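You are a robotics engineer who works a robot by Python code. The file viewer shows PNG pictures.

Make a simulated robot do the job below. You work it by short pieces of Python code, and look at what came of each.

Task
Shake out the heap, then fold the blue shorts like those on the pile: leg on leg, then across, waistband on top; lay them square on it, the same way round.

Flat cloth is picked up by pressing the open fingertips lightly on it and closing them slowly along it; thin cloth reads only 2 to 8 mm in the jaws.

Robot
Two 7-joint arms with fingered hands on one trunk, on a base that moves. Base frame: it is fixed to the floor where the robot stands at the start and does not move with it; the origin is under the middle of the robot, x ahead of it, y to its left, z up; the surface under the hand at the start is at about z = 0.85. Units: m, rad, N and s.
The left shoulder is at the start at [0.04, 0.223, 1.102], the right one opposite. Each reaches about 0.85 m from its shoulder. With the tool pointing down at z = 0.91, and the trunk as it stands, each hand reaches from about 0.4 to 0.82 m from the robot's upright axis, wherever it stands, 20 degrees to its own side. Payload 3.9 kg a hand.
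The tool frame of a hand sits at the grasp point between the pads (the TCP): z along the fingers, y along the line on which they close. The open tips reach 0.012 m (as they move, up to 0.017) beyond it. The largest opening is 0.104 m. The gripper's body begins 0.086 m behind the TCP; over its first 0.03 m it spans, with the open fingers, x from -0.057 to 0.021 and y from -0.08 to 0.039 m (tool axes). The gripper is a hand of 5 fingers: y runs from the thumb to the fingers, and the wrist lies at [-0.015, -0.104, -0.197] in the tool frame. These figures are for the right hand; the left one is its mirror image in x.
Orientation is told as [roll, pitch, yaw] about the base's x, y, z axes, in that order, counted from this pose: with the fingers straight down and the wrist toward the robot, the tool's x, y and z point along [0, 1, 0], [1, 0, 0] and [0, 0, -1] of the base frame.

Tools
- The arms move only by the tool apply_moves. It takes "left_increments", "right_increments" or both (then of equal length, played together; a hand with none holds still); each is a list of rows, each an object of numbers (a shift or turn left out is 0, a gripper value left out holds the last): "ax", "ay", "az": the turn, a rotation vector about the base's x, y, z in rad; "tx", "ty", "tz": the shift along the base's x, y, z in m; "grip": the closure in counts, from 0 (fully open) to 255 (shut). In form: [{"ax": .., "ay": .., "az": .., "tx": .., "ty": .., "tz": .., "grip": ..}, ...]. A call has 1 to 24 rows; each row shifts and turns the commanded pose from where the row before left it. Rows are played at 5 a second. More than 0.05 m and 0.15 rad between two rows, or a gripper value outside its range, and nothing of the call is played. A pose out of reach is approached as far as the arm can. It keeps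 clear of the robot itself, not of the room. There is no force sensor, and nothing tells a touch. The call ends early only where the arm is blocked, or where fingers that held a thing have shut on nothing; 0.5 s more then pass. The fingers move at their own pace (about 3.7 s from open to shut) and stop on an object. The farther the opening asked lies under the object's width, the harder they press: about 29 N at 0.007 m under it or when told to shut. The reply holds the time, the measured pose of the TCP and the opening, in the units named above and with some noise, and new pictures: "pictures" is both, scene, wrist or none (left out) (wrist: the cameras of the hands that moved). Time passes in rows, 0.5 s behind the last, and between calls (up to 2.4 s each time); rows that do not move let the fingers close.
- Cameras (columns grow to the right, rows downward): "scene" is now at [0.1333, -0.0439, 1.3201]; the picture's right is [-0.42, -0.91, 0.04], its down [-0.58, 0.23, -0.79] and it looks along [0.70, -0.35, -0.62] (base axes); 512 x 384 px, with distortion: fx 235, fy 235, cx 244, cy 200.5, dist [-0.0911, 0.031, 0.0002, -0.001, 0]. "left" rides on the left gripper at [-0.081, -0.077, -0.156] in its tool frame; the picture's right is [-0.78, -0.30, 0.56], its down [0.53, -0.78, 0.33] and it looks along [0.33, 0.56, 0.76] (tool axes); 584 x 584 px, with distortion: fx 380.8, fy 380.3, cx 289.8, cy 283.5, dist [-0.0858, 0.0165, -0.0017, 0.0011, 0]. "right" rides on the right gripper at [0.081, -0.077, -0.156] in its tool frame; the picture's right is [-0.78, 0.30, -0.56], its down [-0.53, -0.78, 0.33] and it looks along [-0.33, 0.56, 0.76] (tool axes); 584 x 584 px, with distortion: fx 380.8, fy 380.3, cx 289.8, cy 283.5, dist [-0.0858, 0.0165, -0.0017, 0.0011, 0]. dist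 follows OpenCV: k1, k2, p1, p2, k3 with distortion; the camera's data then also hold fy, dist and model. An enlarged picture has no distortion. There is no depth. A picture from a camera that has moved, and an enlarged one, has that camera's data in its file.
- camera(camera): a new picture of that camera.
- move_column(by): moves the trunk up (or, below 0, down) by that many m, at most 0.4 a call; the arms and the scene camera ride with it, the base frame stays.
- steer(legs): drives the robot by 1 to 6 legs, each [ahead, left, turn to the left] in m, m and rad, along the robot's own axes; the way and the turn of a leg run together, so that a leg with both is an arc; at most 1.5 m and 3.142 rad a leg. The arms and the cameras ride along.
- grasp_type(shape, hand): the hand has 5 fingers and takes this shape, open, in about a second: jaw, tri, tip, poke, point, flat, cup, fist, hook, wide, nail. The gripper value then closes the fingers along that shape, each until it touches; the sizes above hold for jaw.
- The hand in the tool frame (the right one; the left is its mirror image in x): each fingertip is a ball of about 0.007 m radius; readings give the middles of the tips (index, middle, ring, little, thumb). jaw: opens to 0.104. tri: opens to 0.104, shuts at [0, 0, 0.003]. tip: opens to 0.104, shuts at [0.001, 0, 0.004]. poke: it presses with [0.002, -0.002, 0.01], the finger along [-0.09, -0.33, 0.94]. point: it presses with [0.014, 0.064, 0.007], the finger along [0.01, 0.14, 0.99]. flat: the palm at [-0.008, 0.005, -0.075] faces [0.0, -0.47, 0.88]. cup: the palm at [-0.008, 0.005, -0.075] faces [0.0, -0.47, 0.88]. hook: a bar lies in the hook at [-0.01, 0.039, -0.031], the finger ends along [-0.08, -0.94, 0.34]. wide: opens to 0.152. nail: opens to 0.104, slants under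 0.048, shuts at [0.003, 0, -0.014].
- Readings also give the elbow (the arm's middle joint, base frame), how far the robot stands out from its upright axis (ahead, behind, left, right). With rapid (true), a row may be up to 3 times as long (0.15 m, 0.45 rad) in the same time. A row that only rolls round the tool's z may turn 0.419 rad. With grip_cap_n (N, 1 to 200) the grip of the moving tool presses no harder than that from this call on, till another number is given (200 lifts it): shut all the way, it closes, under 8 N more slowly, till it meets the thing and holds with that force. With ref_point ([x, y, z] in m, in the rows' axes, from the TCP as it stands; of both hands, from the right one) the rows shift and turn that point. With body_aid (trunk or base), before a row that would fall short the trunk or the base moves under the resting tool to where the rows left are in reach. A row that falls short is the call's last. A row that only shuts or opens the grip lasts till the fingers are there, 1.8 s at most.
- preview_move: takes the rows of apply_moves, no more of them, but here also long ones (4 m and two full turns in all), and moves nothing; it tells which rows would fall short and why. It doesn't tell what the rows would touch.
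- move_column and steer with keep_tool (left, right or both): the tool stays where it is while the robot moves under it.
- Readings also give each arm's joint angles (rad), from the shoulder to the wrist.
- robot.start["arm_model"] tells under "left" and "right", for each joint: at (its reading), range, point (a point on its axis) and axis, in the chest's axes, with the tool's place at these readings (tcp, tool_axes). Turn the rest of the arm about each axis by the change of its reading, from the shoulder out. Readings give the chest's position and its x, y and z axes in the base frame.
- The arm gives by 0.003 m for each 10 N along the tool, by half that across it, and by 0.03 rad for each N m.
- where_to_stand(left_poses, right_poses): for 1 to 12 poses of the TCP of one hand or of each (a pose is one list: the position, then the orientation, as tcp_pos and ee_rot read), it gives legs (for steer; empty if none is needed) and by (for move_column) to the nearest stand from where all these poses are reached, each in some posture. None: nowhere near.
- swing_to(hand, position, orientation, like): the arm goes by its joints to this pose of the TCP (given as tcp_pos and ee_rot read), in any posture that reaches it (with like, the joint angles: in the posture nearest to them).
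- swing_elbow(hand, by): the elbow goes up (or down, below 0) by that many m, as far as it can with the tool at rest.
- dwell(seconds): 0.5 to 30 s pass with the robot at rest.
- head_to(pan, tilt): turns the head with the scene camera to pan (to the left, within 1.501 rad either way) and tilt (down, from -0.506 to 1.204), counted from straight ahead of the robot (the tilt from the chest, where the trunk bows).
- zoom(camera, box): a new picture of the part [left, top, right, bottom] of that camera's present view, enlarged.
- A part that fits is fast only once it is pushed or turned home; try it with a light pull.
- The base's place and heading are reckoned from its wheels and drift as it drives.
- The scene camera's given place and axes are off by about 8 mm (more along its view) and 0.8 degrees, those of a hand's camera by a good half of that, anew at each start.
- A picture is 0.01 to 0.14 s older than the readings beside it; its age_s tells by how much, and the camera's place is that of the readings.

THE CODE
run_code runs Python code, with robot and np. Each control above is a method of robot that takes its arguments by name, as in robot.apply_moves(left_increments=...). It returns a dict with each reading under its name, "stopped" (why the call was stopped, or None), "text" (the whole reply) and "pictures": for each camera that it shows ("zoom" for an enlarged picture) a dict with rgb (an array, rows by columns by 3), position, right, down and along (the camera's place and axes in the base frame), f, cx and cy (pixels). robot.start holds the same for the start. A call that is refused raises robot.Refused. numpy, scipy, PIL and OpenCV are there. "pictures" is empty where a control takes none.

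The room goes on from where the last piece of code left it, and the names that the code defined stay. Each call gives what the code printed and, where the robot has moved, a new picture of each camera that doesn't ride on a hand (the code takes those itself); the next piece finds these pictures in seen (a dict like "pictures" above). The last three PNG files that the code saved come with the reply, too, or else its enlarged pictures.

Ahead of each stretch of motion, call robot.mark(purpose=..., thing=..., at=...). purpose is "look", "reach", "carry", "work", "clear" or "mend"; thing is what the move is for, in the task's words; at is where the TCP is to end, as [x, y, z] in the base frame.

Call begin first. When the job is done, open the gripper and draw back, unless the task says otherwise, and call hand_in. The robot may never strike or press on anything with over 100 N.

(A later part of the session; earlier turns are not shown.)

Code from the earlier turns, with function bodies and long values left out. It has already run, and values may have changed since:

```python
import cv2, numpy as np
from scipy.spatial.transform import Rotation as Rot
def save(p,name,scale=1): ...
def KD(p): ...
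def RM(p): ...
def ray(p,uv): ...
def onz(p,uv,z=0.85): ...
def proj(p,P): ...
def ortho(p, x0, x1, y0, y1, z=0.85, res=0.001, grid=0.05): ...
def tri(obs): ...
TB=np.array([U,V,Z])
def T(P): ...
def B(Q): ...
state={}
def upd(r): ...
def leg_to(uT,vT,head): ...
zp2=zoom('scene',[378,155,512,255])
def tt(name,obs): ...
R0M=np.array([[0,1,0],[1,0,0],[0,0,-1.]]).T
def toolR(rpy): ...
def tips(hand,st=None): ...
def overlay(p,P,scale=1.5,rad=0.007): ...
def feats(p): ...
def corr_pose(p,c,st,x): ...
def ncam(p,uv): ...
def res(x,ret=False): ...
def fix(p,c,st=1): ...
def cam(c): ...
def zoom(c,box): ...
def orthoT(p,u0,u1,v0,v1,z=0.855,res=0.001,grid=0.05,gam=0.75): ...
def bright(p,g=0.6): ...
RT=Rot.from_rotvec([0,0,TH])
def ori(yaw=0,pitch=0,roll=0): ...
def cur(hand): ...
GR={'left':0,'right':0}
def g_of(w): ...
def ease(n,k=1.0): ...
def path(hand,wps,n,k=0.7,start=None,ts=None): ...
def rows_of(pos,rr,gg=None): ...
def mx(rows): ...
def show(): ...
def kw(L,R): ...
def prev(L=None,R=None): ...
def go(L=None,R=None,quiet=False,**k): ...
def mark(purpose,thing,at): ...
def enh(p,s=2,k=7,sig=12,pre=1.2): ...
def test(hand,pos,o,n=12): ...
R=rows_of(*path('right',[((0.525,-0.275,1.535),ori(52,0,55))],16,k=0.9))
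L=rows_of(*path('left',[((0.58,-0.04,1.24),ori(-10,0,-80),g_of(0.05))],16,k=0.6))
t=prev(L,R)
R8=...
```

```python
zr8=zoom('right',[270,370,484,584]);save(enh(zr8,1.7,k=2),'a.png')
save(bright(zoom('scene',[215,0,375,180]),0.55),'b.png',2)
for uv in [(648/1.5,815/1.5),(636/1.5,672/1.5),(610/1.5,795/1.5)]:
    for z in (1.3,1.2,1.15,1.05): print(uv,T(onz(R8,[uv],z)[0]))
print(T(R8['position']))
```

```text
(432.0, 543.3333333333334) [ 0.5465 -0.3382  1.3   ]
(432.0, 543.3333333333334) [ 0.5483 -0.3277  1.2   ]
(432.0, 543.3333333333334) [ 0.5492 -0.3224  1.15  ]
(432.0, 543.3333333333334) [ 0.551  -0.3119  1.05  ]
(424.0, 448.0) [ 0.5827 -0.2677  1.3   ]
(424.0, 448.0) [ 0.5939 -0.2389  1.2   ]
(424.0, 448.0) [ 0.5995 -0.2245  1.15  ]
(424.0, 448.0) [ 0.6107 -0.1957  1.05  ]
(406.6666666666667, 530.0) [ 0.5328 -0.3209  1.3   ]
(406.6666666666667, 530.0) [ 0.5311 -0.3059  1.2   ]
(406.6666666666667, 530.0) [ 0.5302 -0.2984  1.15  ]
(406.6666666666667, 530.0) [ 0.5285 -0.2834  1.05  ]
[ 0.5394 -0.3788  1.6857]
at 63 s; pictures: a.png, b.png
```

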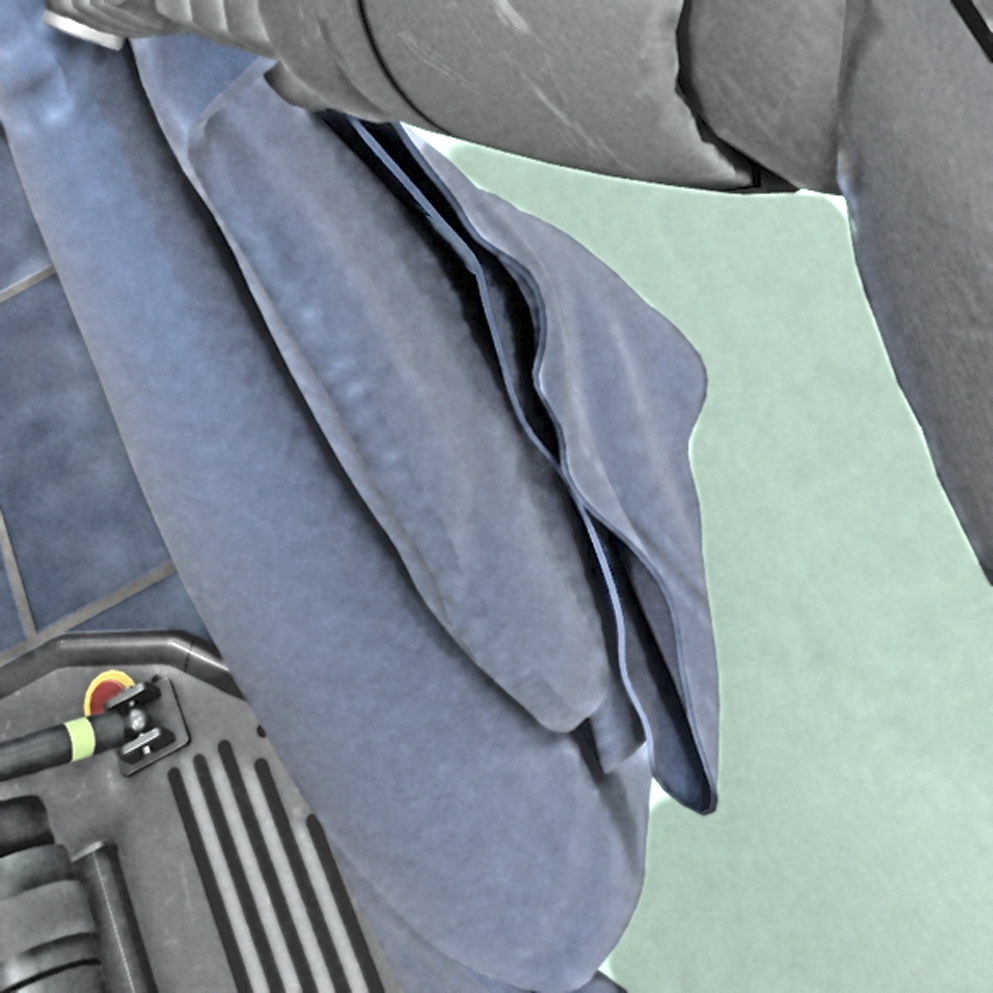

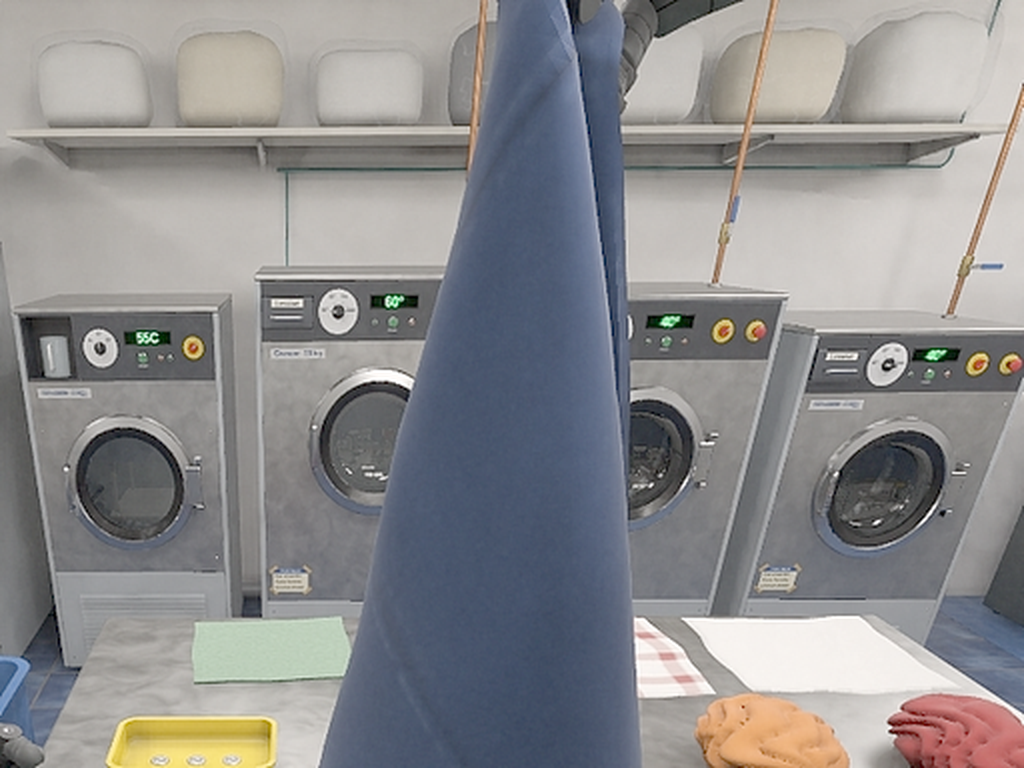

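```python
AM=robot.start['arm_model']
def fk(hand,q):
    m=AM[hand];Rm=np.eye(3);t=np.zeros(3);pts=[];axs=[]
    for i in range(7):
        a=np.array(m['axis'][i]);p=np.array(m['point'][i])
        pts.append(Rm@p+t);axs.append(Rm@a)
        Ri=Rot.from_rotvec(a/np.linalg.norm(a)*(q[i]-m['at'][i])).as_matrix()
        t=t+Rm@(p-Ri@p);Rm=Rm@Ri
    return Rm@np.array(m['tcp'])+t,Rm@np.array(m['tool_axes']).T,np.array(pts),np.array(axs)
def chest_now(): return T(state['chest position']),TB@np.array(state['chest axes']).T
def chest_at(u,v,z=1.246,head=0.0):
    pitch=np.interp(z,[1.106,1.2466],[0.1048,0.0053]) if z>=1.106 else 0.1048+(1.106-z)*0.75
    off=np.interp(z,[1.106,1.2466],[0.004,-0.025]) if z>=1.106 else 0.004+(1.106-z)*0.15
    Rz=Rot.from_rotvec([0,0,head]).as_matrix()
    return np.array([u,v,z])+Rz@np.array([off,0,0]),Rz@Rot.from_rotvec([0,pitch,0]).as_matrix()
def ik(hand,pos,o,q0,ch=None,it=60):
    cp,cR=ch or chest_now();tp=cR.T@(np.array(pos)-cp);tR=cR.T@o.as_matrix()@R0M
    q=np.array(q0,float);rg=np.array(AM[hand]['range'])
    for k in range(it):
        p,Rm,pts,axs=fk(hand,q);e=np.r_[tp-p,0.3*Rot.from_matrix(tR@Rm.T).as_rotvec()]
        if np.linalg.norm(e)<3e-4:break
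        J=np.vstack([np.cross(axs,p-pts).T,0.3*axs.T])
        free=np.ones(7,bool)
        for _ in range(3):
            Jf=J*free;dq=Jf.T@np.linalg.solve(Jf@Jf.T+1e-4*np.eye(6),e)
            hit=((q<=rg[:,0]+0.031)&(dq<0))|((q>=rg[:,1]-0.031)&(dq>0))
            if not (hit&free).any():break
            free&=~hit
        dq*=min(1,0.25/(abs(dq).max()+1e-9));q=np.clip(q+dq,rg[:,0]+0.03,rg[:,1]-0.03)
    return q,np.linalg.norm(e[:3]),np.linalg.norm(e[3:])/0.3,cp+cR@pts[3]
cp,cR=chest_now()
for h in('left','right'):
    p,Rm,_,_=fk(h,state[h+'_joint angles']);print(cp+cR@p,cur(h)[0])
QN={'left':[1.588,0.785,-1.522,1.721,0.967,-1.196,1.031],'right':[1.588,0.785,-1.522,1.721,0.967,-1.196,1.031]}
for h in ('left','right'):
  for cz in (1.246,1.106,1.0):
    out=[]
    for yaw in (-90,-45,0,45,90):
        ok=[]
        for u in np.arange(0.2,0.95,0.02):
            q,ep,er,el=ik(h,(u,0.2 if h=='left' else -0.2,0.865),ori(yaw),QN[h],chest_at(0,0,cz),40)
            if ep<0.002 and er<0.02: ok.append(u)
        out.append((yaw,round(min(ok),2),round(max(ok),2)) if ok else (yaw,None))
    print(h,cz,[tuple(float(x) if x is not None else x for x in o) for o in out])
```

```text
[ 0.5784 -0.0392  1.2404] [ 0.5798 -0.0405  1.24  ]
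[ 0.5254 -0.2712  1.5373] [ 0.5265 -0.2741  1.5365]
left 1.246 [(-90.0, 0.2, 0.6), (-45.0, 0.24, 0.68), (0.0, 0.28, 0.72), (45.0, 0.24, 0.68), (90.0, 0.36, 0.62)]
left 1.106 [(-90.0, 0.26, 0.64), (-45.0, 0.34, 0.72), (0.0, 0.4, 0.76), (45.0, 0.36, 0.74), (90.0, 0.42, 0.66)]
left 1.0 [(-90.0, 0.26, 0.66), (-45.0, 0.36, 0.74), (0.0, 0.4, 0.78), (45.0, 0.36, 0.76), (90.0, 0.28, 0.68)]
right 1.246 [(-90.0, 0.36, 0.62), (-45.0, 0.24, 0.68), (0.0, 0.28, 0.72), (45.0, 0.22, 0.68), (90.0, 0.2, 0.6)]
right 1.106 [(-90.0, 0.42, 0.66), (-45.0, 0.36, 0.74), (0.0, 0.4, 0.78), (45.0, 0.34, 0.72), (90.0, 0.26, 0.64)]
right 1.0 [(-90.0, 0.28, 0.68), (-45.0, 0.36, 0.76), (0.0, 0.4, 0.78), (45.0, 0.36, 0.74), (90.0, 0.26, 0.66)]
at 63 s; pictures: none, as the robot has not moved
```

```python
R=rows_of(*path('right',[((0.56,-0.36,1.54),ori(-10,0,65)),((0.59,-0.45,1.52),ori(-70,0,72))],20,k=0.8))
L=rows_of(*path('left',[((0.60,0.15,1.12),ori(-10,10,-10))],20,k=0.8))
t=prev(L,R)
if 'every row' in t:
    mark('work','shake out the blue shorts',(0.59,-0.45,1.52))
    r=go(L,R)
    r=upd(robot.dwell(seconds=1.0))
    S9=cam('scene');R9=cam('right')
    save(bright(zoom('scene',[250,0,512,330]),0.6),'a.png',2);save(bright(R9,0.7),'c.png',1.5)
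```

```text
every row is in reach [(np.float64(0.0164), np.float64(0.089)), (np.float64(0.0136), np.float64(0.155))]
Traceback (most recent call last):
  File "code35", line 7, in <module>
    r=go(L,R)
  File "code14", line 49, in go
    r=upd(robot.apply_moves(**kw(L,R),**k))
          ~~~~~~~~~~~~~~~~~^^^^^^^^^^^^^^^
Refused: row 9 steps farther than a row can; nothing moved
at 63 s; pictures: scene
```

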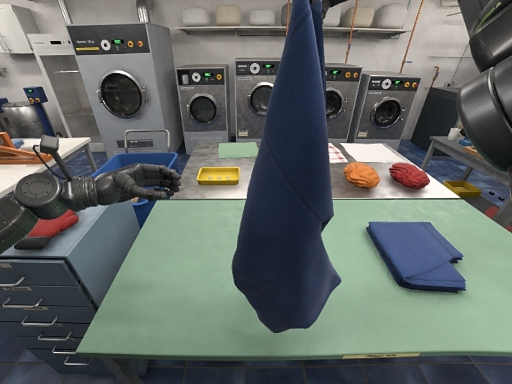

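```python
R=rows_of(*path('right',[((0.56,-0.36,1.54),ori(-10,0,65)),((0.59,-0.45,1.52),ori(-70,0,72))],22,k=0.7))
L=rows_of(*path('left',[((0.60,0.15,1.12),ori(-10,10,-10))],22,k=0.8))
t=prev(L,R)
if 'every row' in t:
    mark('work','shake out the blue shorts',(0.59,-0.45,1.52))
    r=go(L,R)
    r=upd(robot.dwell(seconds=1.0))
    S9=cam('scene');R9=cam('right')
    save(bright(zoom('scene',[250,0,512,330]),0.6),'a.png',2);save(bright(R9,0.7),'c.png',1.5)
```

```text
every row is in reach [(np.float64(0.0149), np.float64(0.081)), (np.float64(0.0119), np.float64(0.135))]
left [0.5996 0.1498 1.1203] yaw -10.1 pitch 9.8 roll -10.3 w 0.0513 q [1.393, 1.286, -1.211, 1.758, 1.478, -0.93, 0.34] elb [0.1978 0.3333 1.235 ]
right [ 0.5901 -0.4521  1.5186] yaw -69.9 pitch -0.2 roll 71.8 w 0.0 q [2.573, 0.848, -1.763, 1.803, 1.1, -1.491, 2.531] elb [ 0.2254 -0.6538  1.441 ]
base [ 0.0793 -0.1994] 0.012 chest [ 0.0541 -0.1994  1.2478] [-0.362, 0.029] stopped None t 68.8
at 70 s; pictures: scene, a.png, c.png
```

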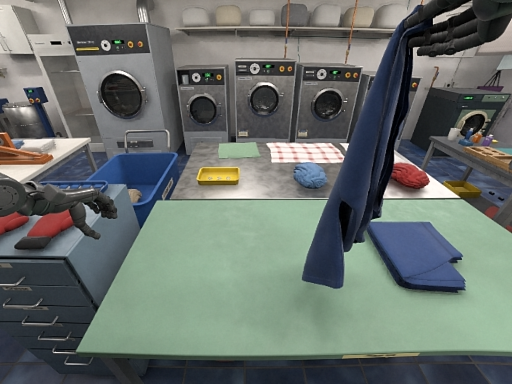

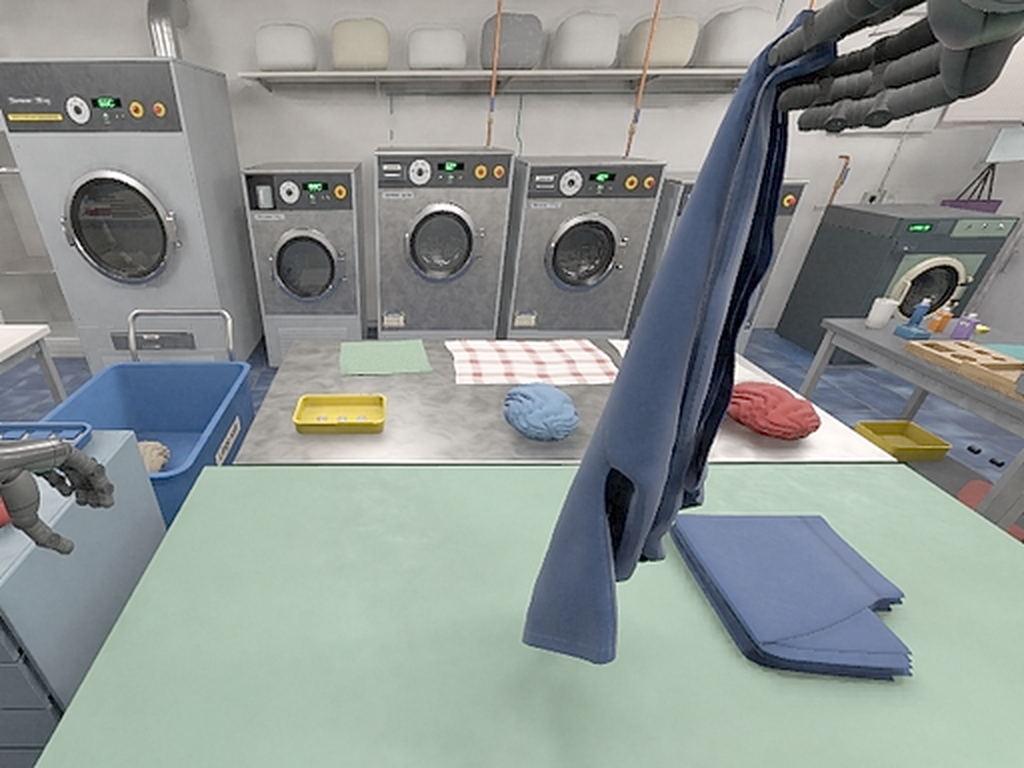

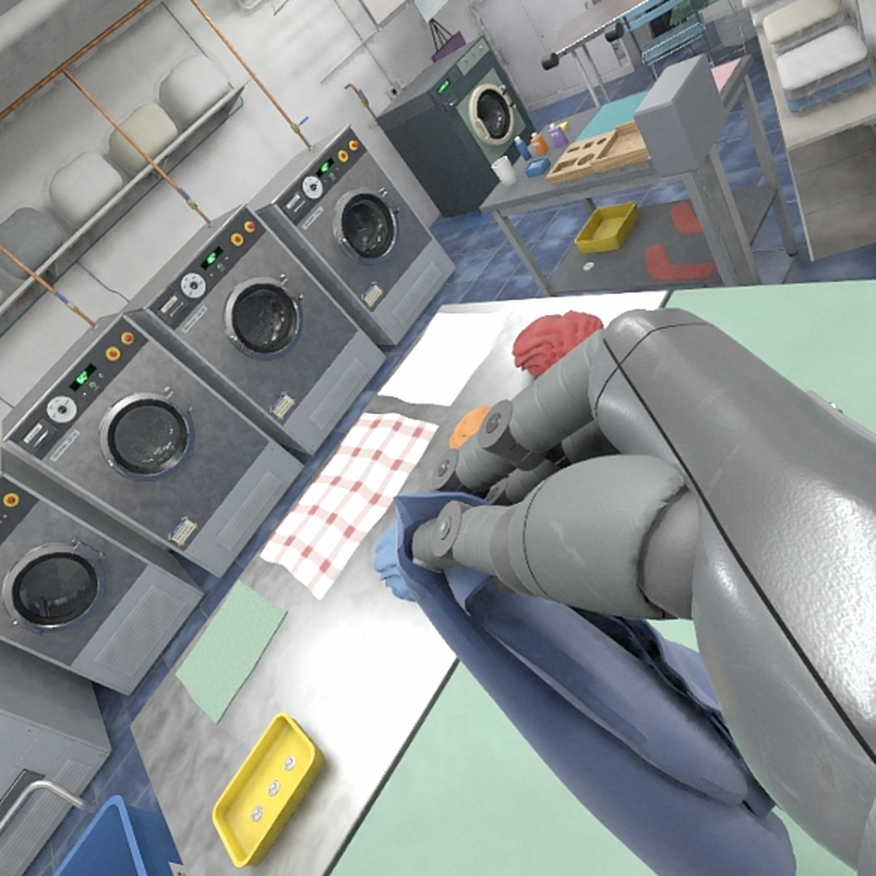

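```python
R=rows_of(*path('right',[((0.595,-0.44,1.44),ori(-70,0,70)),((0.61,-0.35,1.25),ori(-72,0,62)),((0.635,-0.19,1.02),ori(-74,0,48)),((0.655,-0.055,0.895),ori(-75,0,36))],22,k=0.6))
t=prev(None,R)
if 'every row' in t:
    mark('work','spread the blue shorts',(0.655,-0.055,0.895))
    r=go(None,R)
    S10=cam('scene');R10=cam('right');L10=cam('left')
    save(bright(zoom('scene',[130,170,400,350]),0.6),'a.png',2);save(bright(R10,0.7),'b.png',1.5);save(bright(L10,0.8),'c.png',1.5)
```

```text
right hand would fall short: row 21, 22 (row 21: the arm would meet the robot's body; short by 0.015 m and 0.017 rad; the last pose is in reach with the trunk moved by -0.15 m; with body_aid the robot looks for a place from which the rows are in reach) [(np.float64(0.0465), np.float64(0.042))]
at 72 s; pictures: scene
```

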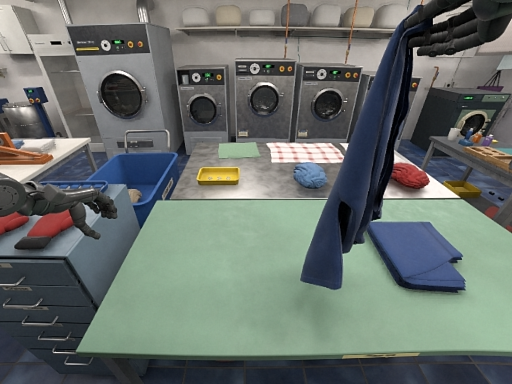

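```python
def mk(end,o):
    e=np.array(end);s=np.array((0.595,-0.44,1.44))
    return rows_of(*path('right',[(s,ori(-70,0,70)),((0.60,-0.36,1.25),ori(-68,0,62)),((0.6+(e[0]-0.6)*0.6,-0.21,1.02),ori((o[0]-68)/2,0,(o[2]+62)/2)),(e,ori(*o))],22,k=0.6))
for end,o in [((0.63,-0.08,0.895),(-60,0,36)),((0.62,-0.08,0.895),(-45,0,30)),((0.62,-0.09,0.895),(-70,0,36)),((0.62,-0.07,0.895),(-50,0,40))]:
    print(end,o);t=prev(None,mk(end,o))
```

```text
(0.63, -0.08, 0.895) (-60, 0, 36)
every row is in reach [(np.float64(0.0456), np.float64(0.047))]
(0.62, -0.08, 0.895) (-45, 0, 30)
every row is in reach [(np.float64(0.0456), np.float64(0.068))]
(0.62, -0.09, 0.895) (-70, 0, 36)
every row is in reach [(np.float64(0.045), np.float64(0.047))]
(0.62, -0.07, 0.895) (-50, 0, 40)
every row is in reach [(np.float64(0.0462), np.float64(0.048))]
at 72 s; pictures: scene
```

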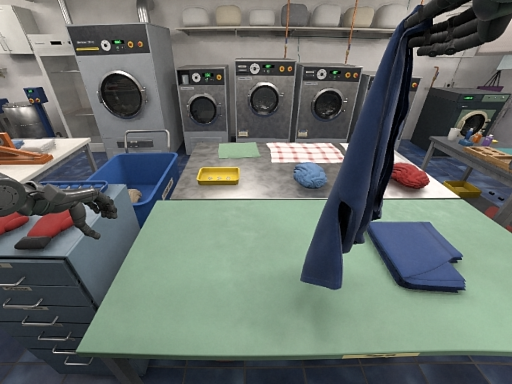

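```python
R=mk((0.63,-0.08,0.895),(-60,0,36))
mark('work','spread the blue shorts',(0.63,-0.08,0.895))
r=go(None,R)
S10=cam('scene');R10=cam('right');L10=cam('left')
save(bright(zoom('scene',[150,180,420,360]),0.6),'a.png',2);save(bright(R10,0.7),'b.png',1.5);save(bright(L10,0.8),'c.png',1.5)
```

```text
left [0.6    0.1499 1.1202] yaw -10.1 pitch 9.7 roll -9.8 w 0.0513 q [1.407, 1.283, -1.225, 1.765, 1.464, -0.935, 0.353] elb [0.1991 0.3328 1.237 ]
right [ 0.6293 -0.0804  0.8942] yaw -60.1 pitch 0.3 roll 36.5 w 0.0 q [1.084, -0.183, -1.588, 1.1, 0.236, -1.583, 2.662] elb [ 0.3744 -0.3411  1.098 ]
base [ 0.0793 -0.1994] 0.012 chest [ 0.0547 -0.1968  1.2486] [-0.362, 0.029] stopped None t 77.2
at 78 s; pictures: scene, a.png, b.png, c.png
```

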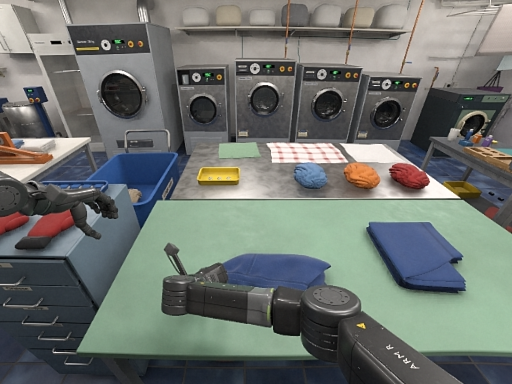

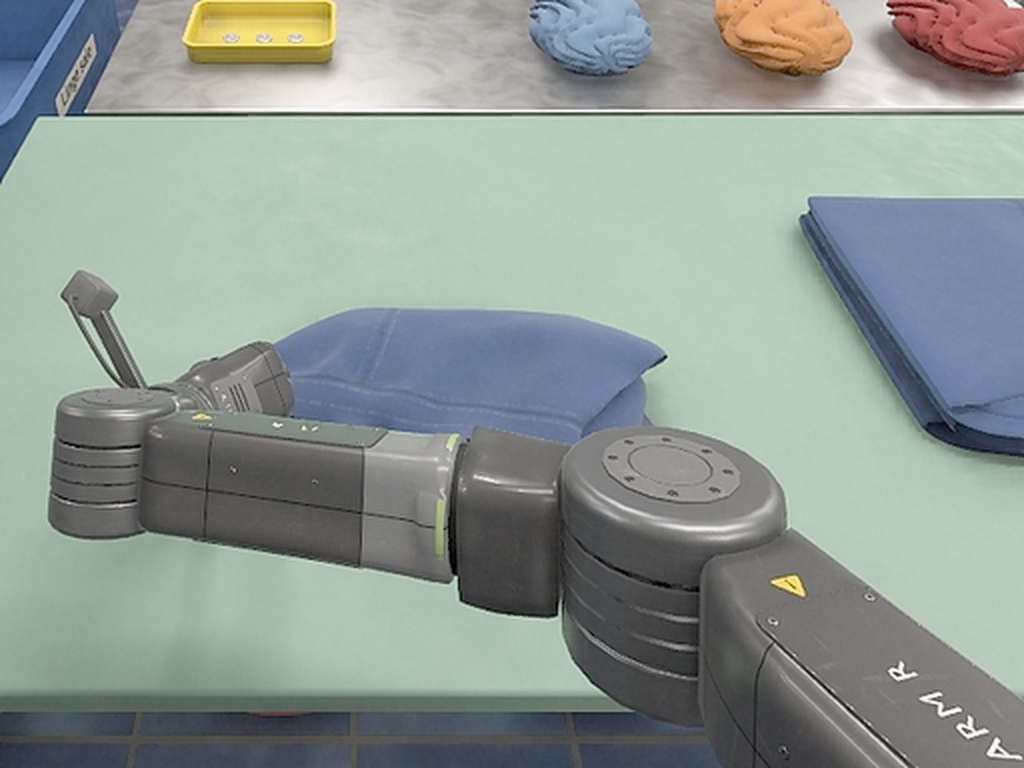

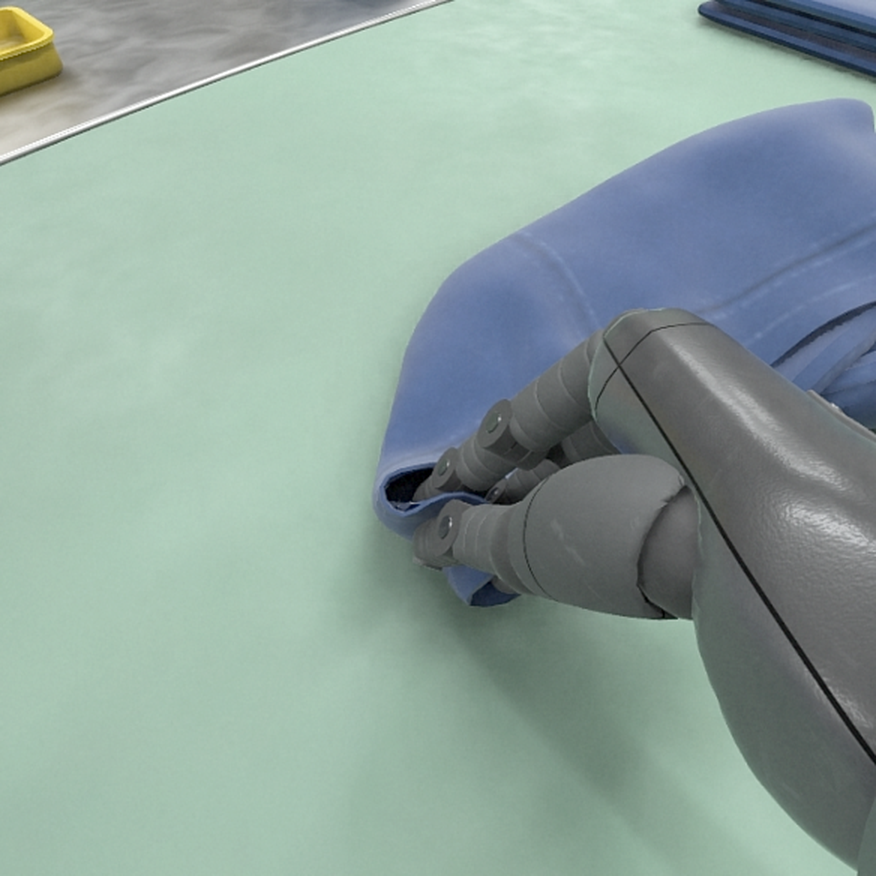

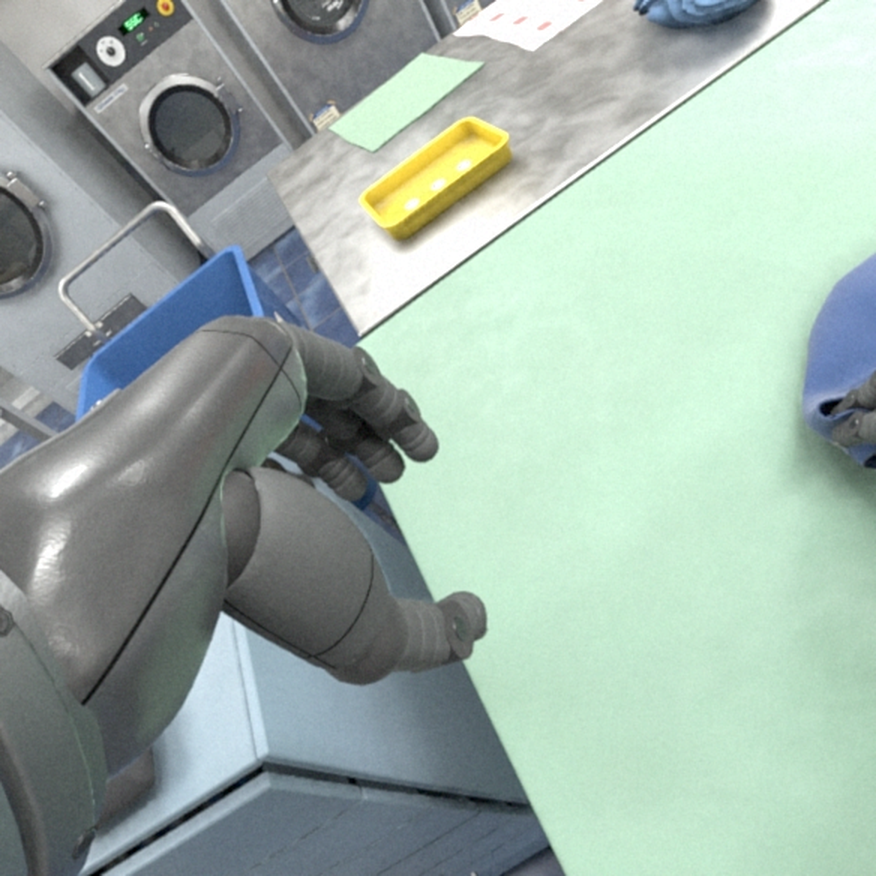

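```python
R=[dict(grip=int(g_of(0.04)))];GR['right']=int(g_of(0.04))
R+=rows_of(*path('right',[((0.60,-0.095,0.945),ori(-58,0,33)),((0.57,-0.22,1.03),ori(-35,0,20)),((0.57,-0.44,1.06),ori(0,0,0),g_of(0.06))],16,k=0.7))
t=prev(None,R)
if 'every row' in t:
    mark('reach','second waistband corner of the blue shorts',(0.57,-0.44,1.06))
    r=go(None,R)
    S11=cam('scene');R11=cam('right');L11=cam('left');zs11=zoom('scene',[190,230,360,340])
    save(bright(zs11,0.6),'a.png',2);save(bright(R11,0.7),'b.png',1.5);save(orthoT(zs11,0.42,0.85,-0.55,0.05,z=0.87,res=0.0006),'c.png')
```

```text
every row is in reach [(np.float64(0.0412), np.float64(0.117))]
left [0.6    0.1501 1.1201] yaw -10.1 pitch 9.7 roll -9.8 w 0.0513 q [1.405, 1.285, -1.223, 1.758, 1.473, -0.934, 0.342] elb [0.1987 0.3337 1.236 ]
right [ 0.5705 -0.4411  1.0609] yaw 0.1 pitch -0.0 roll -0.3 w 0.0579 q [1.456, 1.04, -1.388, 2.012, 1.007, -1.311, 1.016] elb [ 0.2793 -0.694   1.23  ]
base [ 0.0793 -0.1994] 0.012 chest [ 0.0543 -0.1993  1.2475] [-0.362, 0.029] stopped None t 82.6
at 83 s; pictures: scene, a.png, b.png, c.png
```

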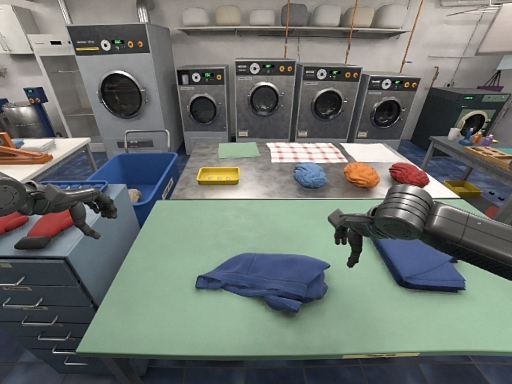

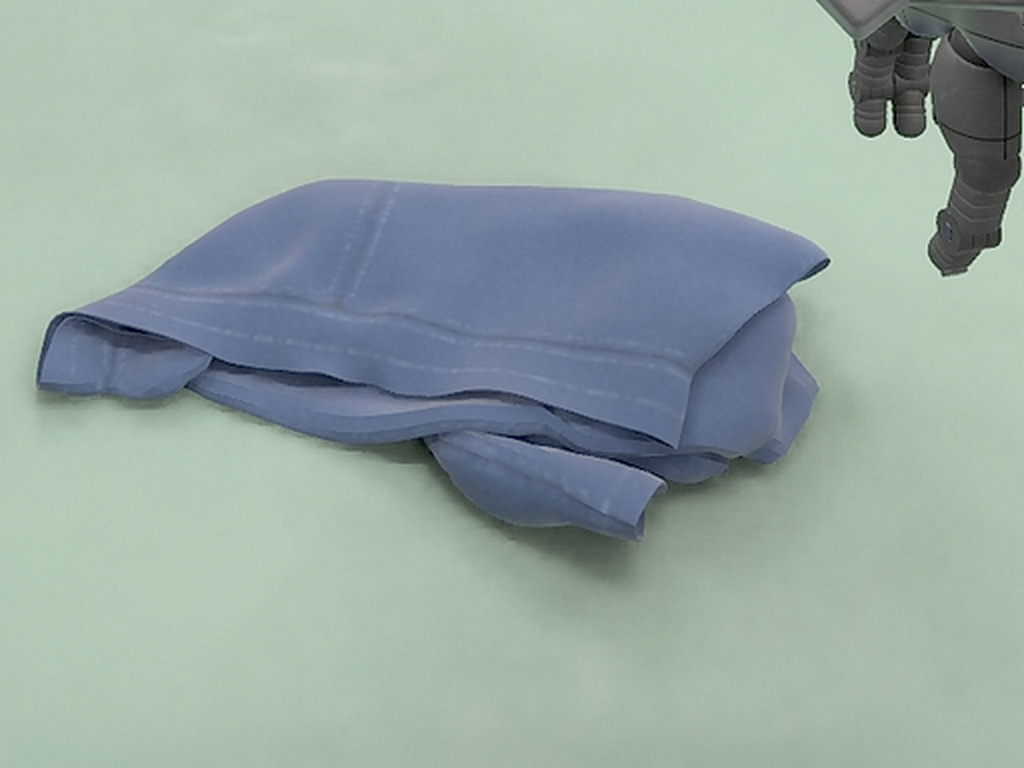

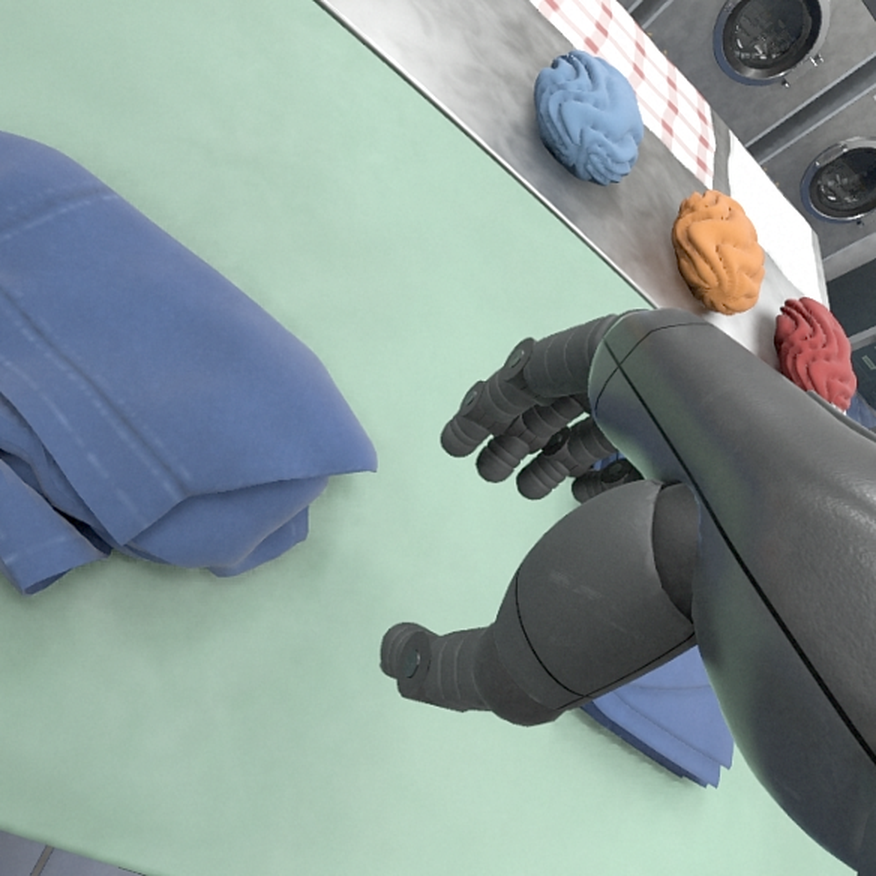

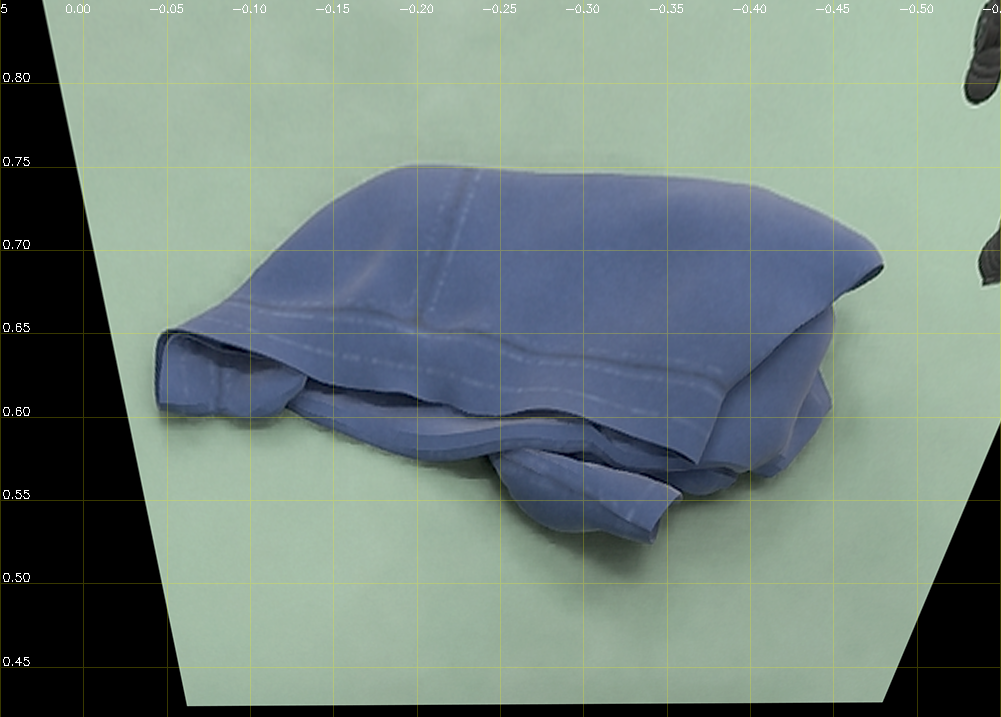

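```python
tt('A corner',[(zs11,(677,447),2),(R11,(115,547),1.5)])
tt('A bandlow',[(zs11,(692,378),2),(R11,(190,495),1.5)])
tt('hip',[(zs11,(830,262),2),(R11,(377,470),1.5)])
tt('hemtip',[(zs11,(640,540),2),(R11,(25,594),1.5)])
save(enh(zp2,2,k=6),'a.png')
save(enh(zoom('scene',[190,262,250,307]),2,k=2),'b.png')
save(enh(zoom('right',[0,260,170,430]),1.5,k=2),'c.png')
```

```text
A corner [ 0.5533 -0.3606  0.8987] [0.0003 0.0003]
A bandlow [ 0.5962 -0.3782  0.8915] [0.0002 0.0002]
hip [ 0.6736 -0.4719  0.8871] [0. 0.]
hemtip [ 0.5184 -0.3383  0.8806] [0.0009 0.0009]
at 83 s; pictures: a.png, b.png, c.png
```

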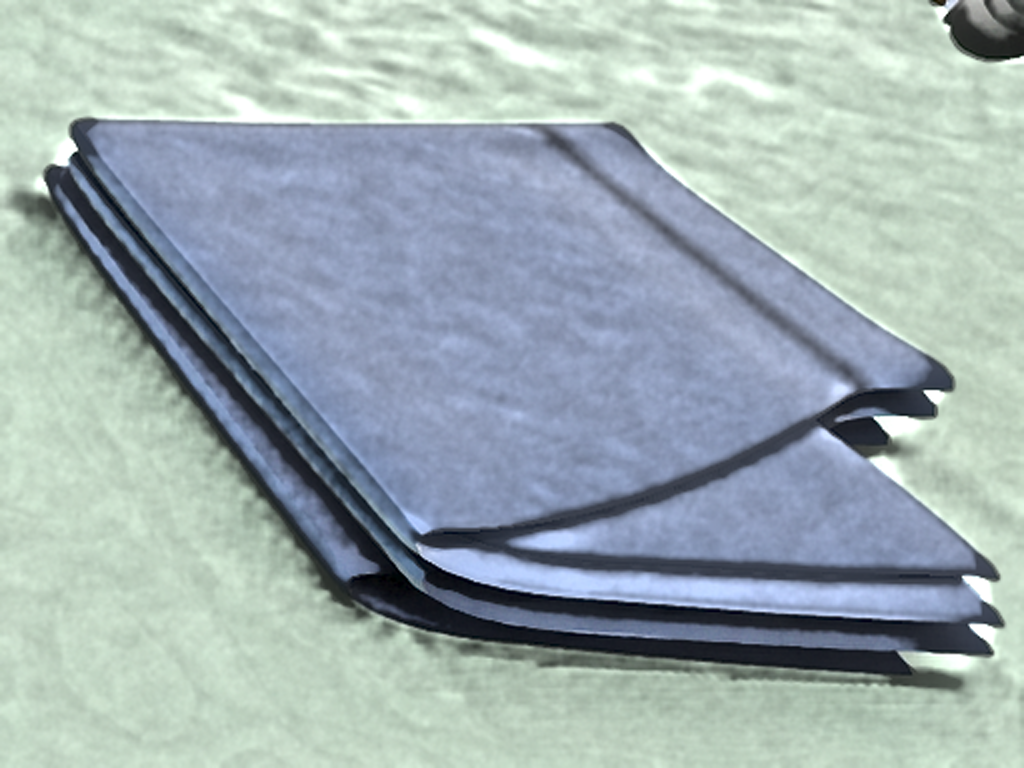

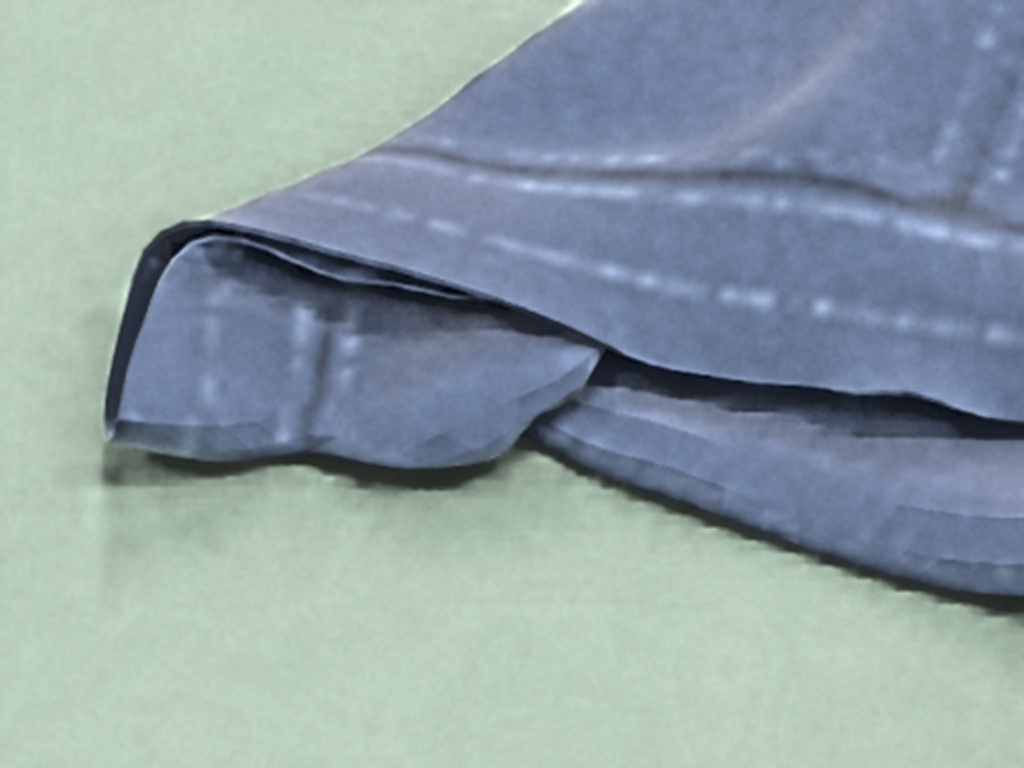

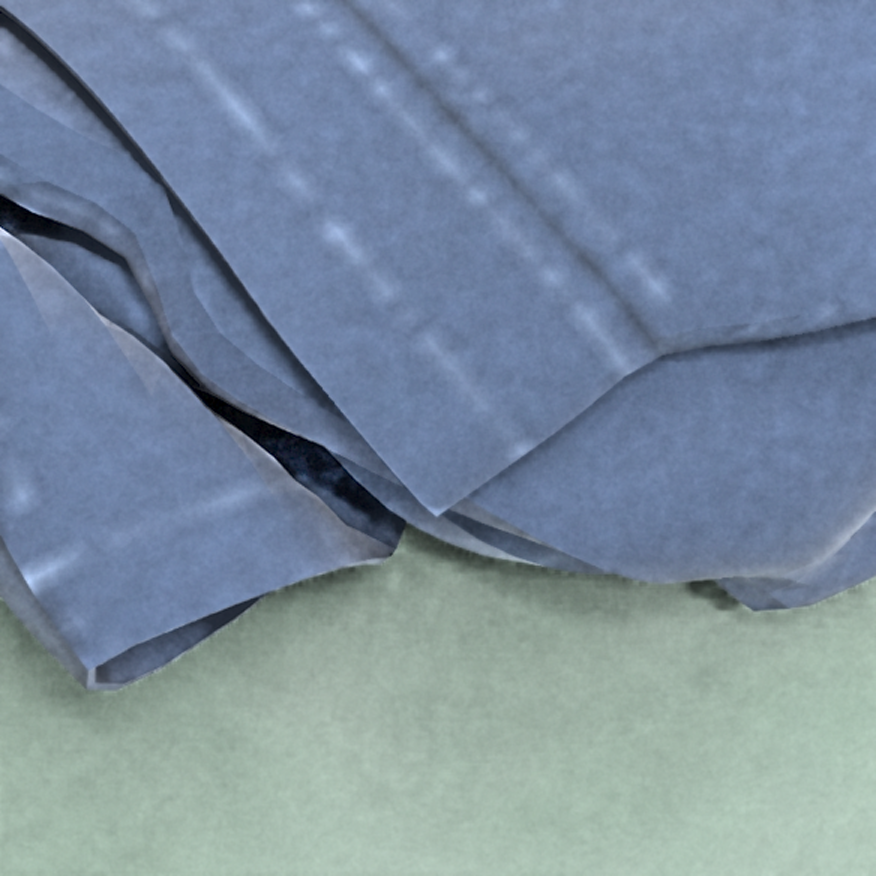

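```python
def pose(pos,o): return [float(a) for a in B(pos)]+[float(a) for a in (RT*o).as_euler('xyz')]
def wts(Lp,Rp):
    a={}
    if Lp:a['left_poses']=[pose(p,o) for p,o in Lp]
    if Rp:a['right_poses']=[pose(p,o) for p,o in Rp]
    r=robot.where_to_stand(**a); return r['text']
vw=-0.03
print('Lfar',wts([((0.87,vw-0.45,1.36),ori(-50,55)),((0.87,vw-0.22,1.11),ori(-50,30)),((0.87,vw,0.88),ori(-50,10))],[((0.53,vw-0.45,1.36),ori(0,30)),((0.53,vw-0.22,1.11),ori(0,15)),((0.53,vw,0.88),ori(0,0))]))
print('Rfar',wts([((0.53,vw-0.45,1.36),ori(-90,50)),((0.53,vw-0.22,1.11),ori(-90,30)),((0.53,vw,0.88),ori(-90,10))],[((0.87,vw-0.45,1.36),ori(45,40,-20)),((0.87,vw-0.22,1.11),ori(45,25,-15)),((0.87,vw,0.88),ori(45,15,-10))]))
print('fargrasp',wts([((0.87,vw-0.02,0.862),ori(0))],[((0.97,vw-0.44,0.862),ori(0))]))
print('fargrasp2',wts([((0.87,vw-0.02,0.862),ori(0))],[((0.97,vw-0.44,0.875),ori(45,0,-20))]))
```

```text
Lfar legs: [[0.15, 0.075, 0.0], [0.0, 0.0, -0.524]]
by: 0.0
Rfar legs: [[0.225, 0.075, 0.0], [0.0, 0.0, 0.262]]
by: 0.0
fargrasp legs: [[0.3, -0.075, 0.0]]
by: 0.0
fargrasp2 legs: [[0.3, 0.0, 0.0]]
by: 0.0
at 83 s; pictures: scene
```

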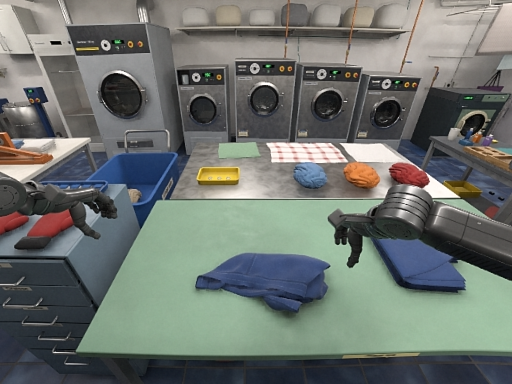

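```python
def onv(p,uv,v):
    d=T(ray(p,[uv])[0]);o=T(p['position']);return o+d*(v-o[1])/d[1]
for nm,uv in [('slot',(150,787)),('chest low',(222,876)),('link',(262,850)),('knee',(410,845)),('link2',(330,850)),('basefront',(470,780))]:
    print(nm,onv(R8,np.array(uv)/1.5,-0.199),onv(R8,np.array(uv)/1.5,-0.15))
save(bright(R8['rgb'][380:,0:360] if False else {'rgb':R8['rgb'][380:,0:360]},0.6),'a.png',3)
```

```text
slot [ 0.2428 -0.199   1.3181] [ 0.162  -0.15    1.2178]
chest low [ 0.1223 -0.199   1.0582] [ 0.0086 -0.15    0.8871]
link [ 0.187  -0.199   1.0823] [ 0.0909 -0.15    0.9178]
knee [ 0.2559 -0.199   0.8296] [ 0.1786 -0.15    0.5962]
link2 [ 0.2106 -0.199   0.976 ] [ 0.121  -0.15    0.7825]
basefront [ 0.3954 -0.199   0.9871] [ 0.3561 -0.15    0.7967]
at 83 s; pictures: a.png
```

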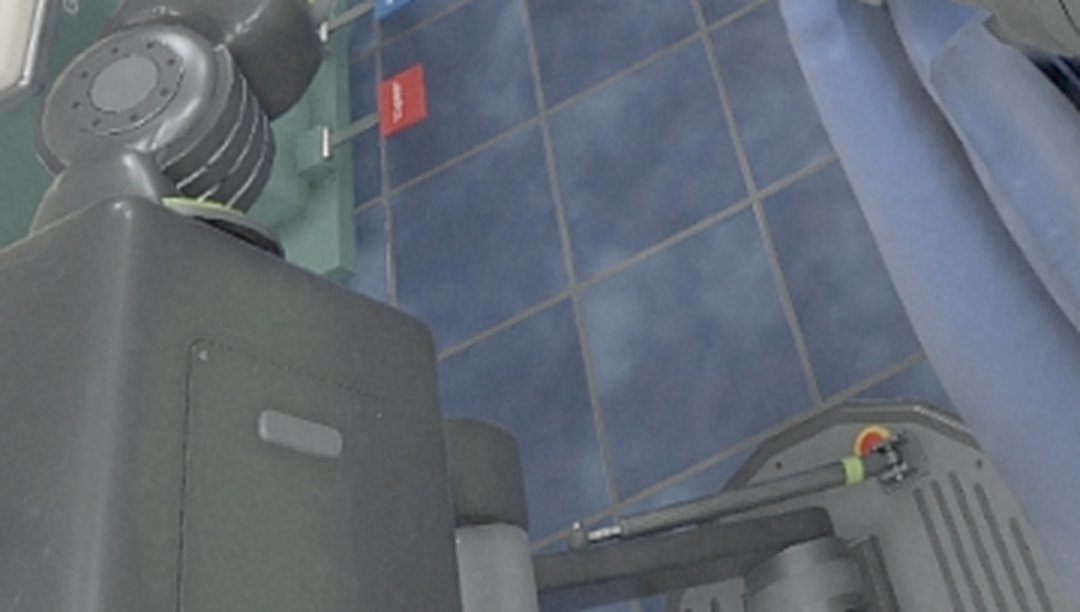

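```python
for v in (-0.06,-0.08,-0.10):
    print(v,onv(R8,(40,448),v),onv(R8,(143,492),v),onv(R8,(172,556),v))
for z in (0.2,0.3,0.4): print(z,T(onz(R8,[(290,515),(330,532)],z)))
```

```text
-0.06 [ 0.1412 -0.06    1.3127] [ 0.1403 -0.06    1.0772] [-0.0377 -0.06    0.7037]
-0.08 [ 0.1662 -0.08    1.3361] [ 0.1653 -0.08    1.1154] [-0.0015 -0.08    0.7653]
-0.1 [ 0.1912 -0.1     1.3595] [ 0.1904 -0.1     1.1536] [ 0.0348 -0.1     0.8269]
0.2 [[ 0.158   0.0544  0.2   ]
 [ 0.2736 -0.0558  0.2   ]]
0.3 [[ 0.1837  0.0252  0.3   ]
 [ 0.2915 -0.0775  0.3   ]]
0.4 [[ 0.2093 -0.0039  0.4   ]
 [ 0.3094 -0.0993  0.4   ]]
at 83 s; pictures: none, as the robot has not moved
```

```python
oL=ori(-88,0,28);oR=ori(-20,45,0)
L=rows_of(*path('left',[((0.59,0.02,1.02),ori(-55,3,12)),((0.595,-0.06,0.925),oL,g_of(0.05))],16,k=0.7))
R=rows_of(*path('right',[((0.53,-0.37,1.0),ori(-12,28,0)),((0.543,-0.336,0.941),oR,g_of(0.04))],16,k=0.7))
t=prev(L,R)
if 'every row' in t:
    mark('reach','both waistband corners of the blue shorts',(0.583,-0.351,0.896))
    r=go(L,R)
    S12=cam('scene');R12=cam('right');L12=cam('left')
    zl12=zoom('left',[200,200,520,520]);zr12=zoom('right',[100,200,420,520])
    save(bright(zl12,0.85),'a.png',1.6);save(bright(zr12,0.7),'b.png',1.6)
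```

```text
every row is in reach [(np.float64(0.0249), np.float64(0.128)), (np.float64(0.0139), np.float64(0.075))]
left [ 0.5958 -0.0598  0.9247] yaw -87.9 pitch 0.4 roll 28.0 w 0.0513 q [1.154, 0.843, -1.438, 1.712, 1.407, -0.642, -0.913] elb [0.3027 0.2572 1.155 ]
right [ 0.5428 -0.3354  0.9406] yaw -19.7 pitch 44.9 roll -0.1 w 0.0414 q [0.984, 0.538, -1.789, 2.019, -0.466, -1.923, 1.848] elb [ 0.336  -0.5713  1.082 ]
base [ 0.0793 -0.1994] 0.012 chest [ 0.0546 -0.1993  1.2477] [-0.362, 0.029] stopped None t 86.9
at 87 s; pictures: scene, a.png, b.png
```

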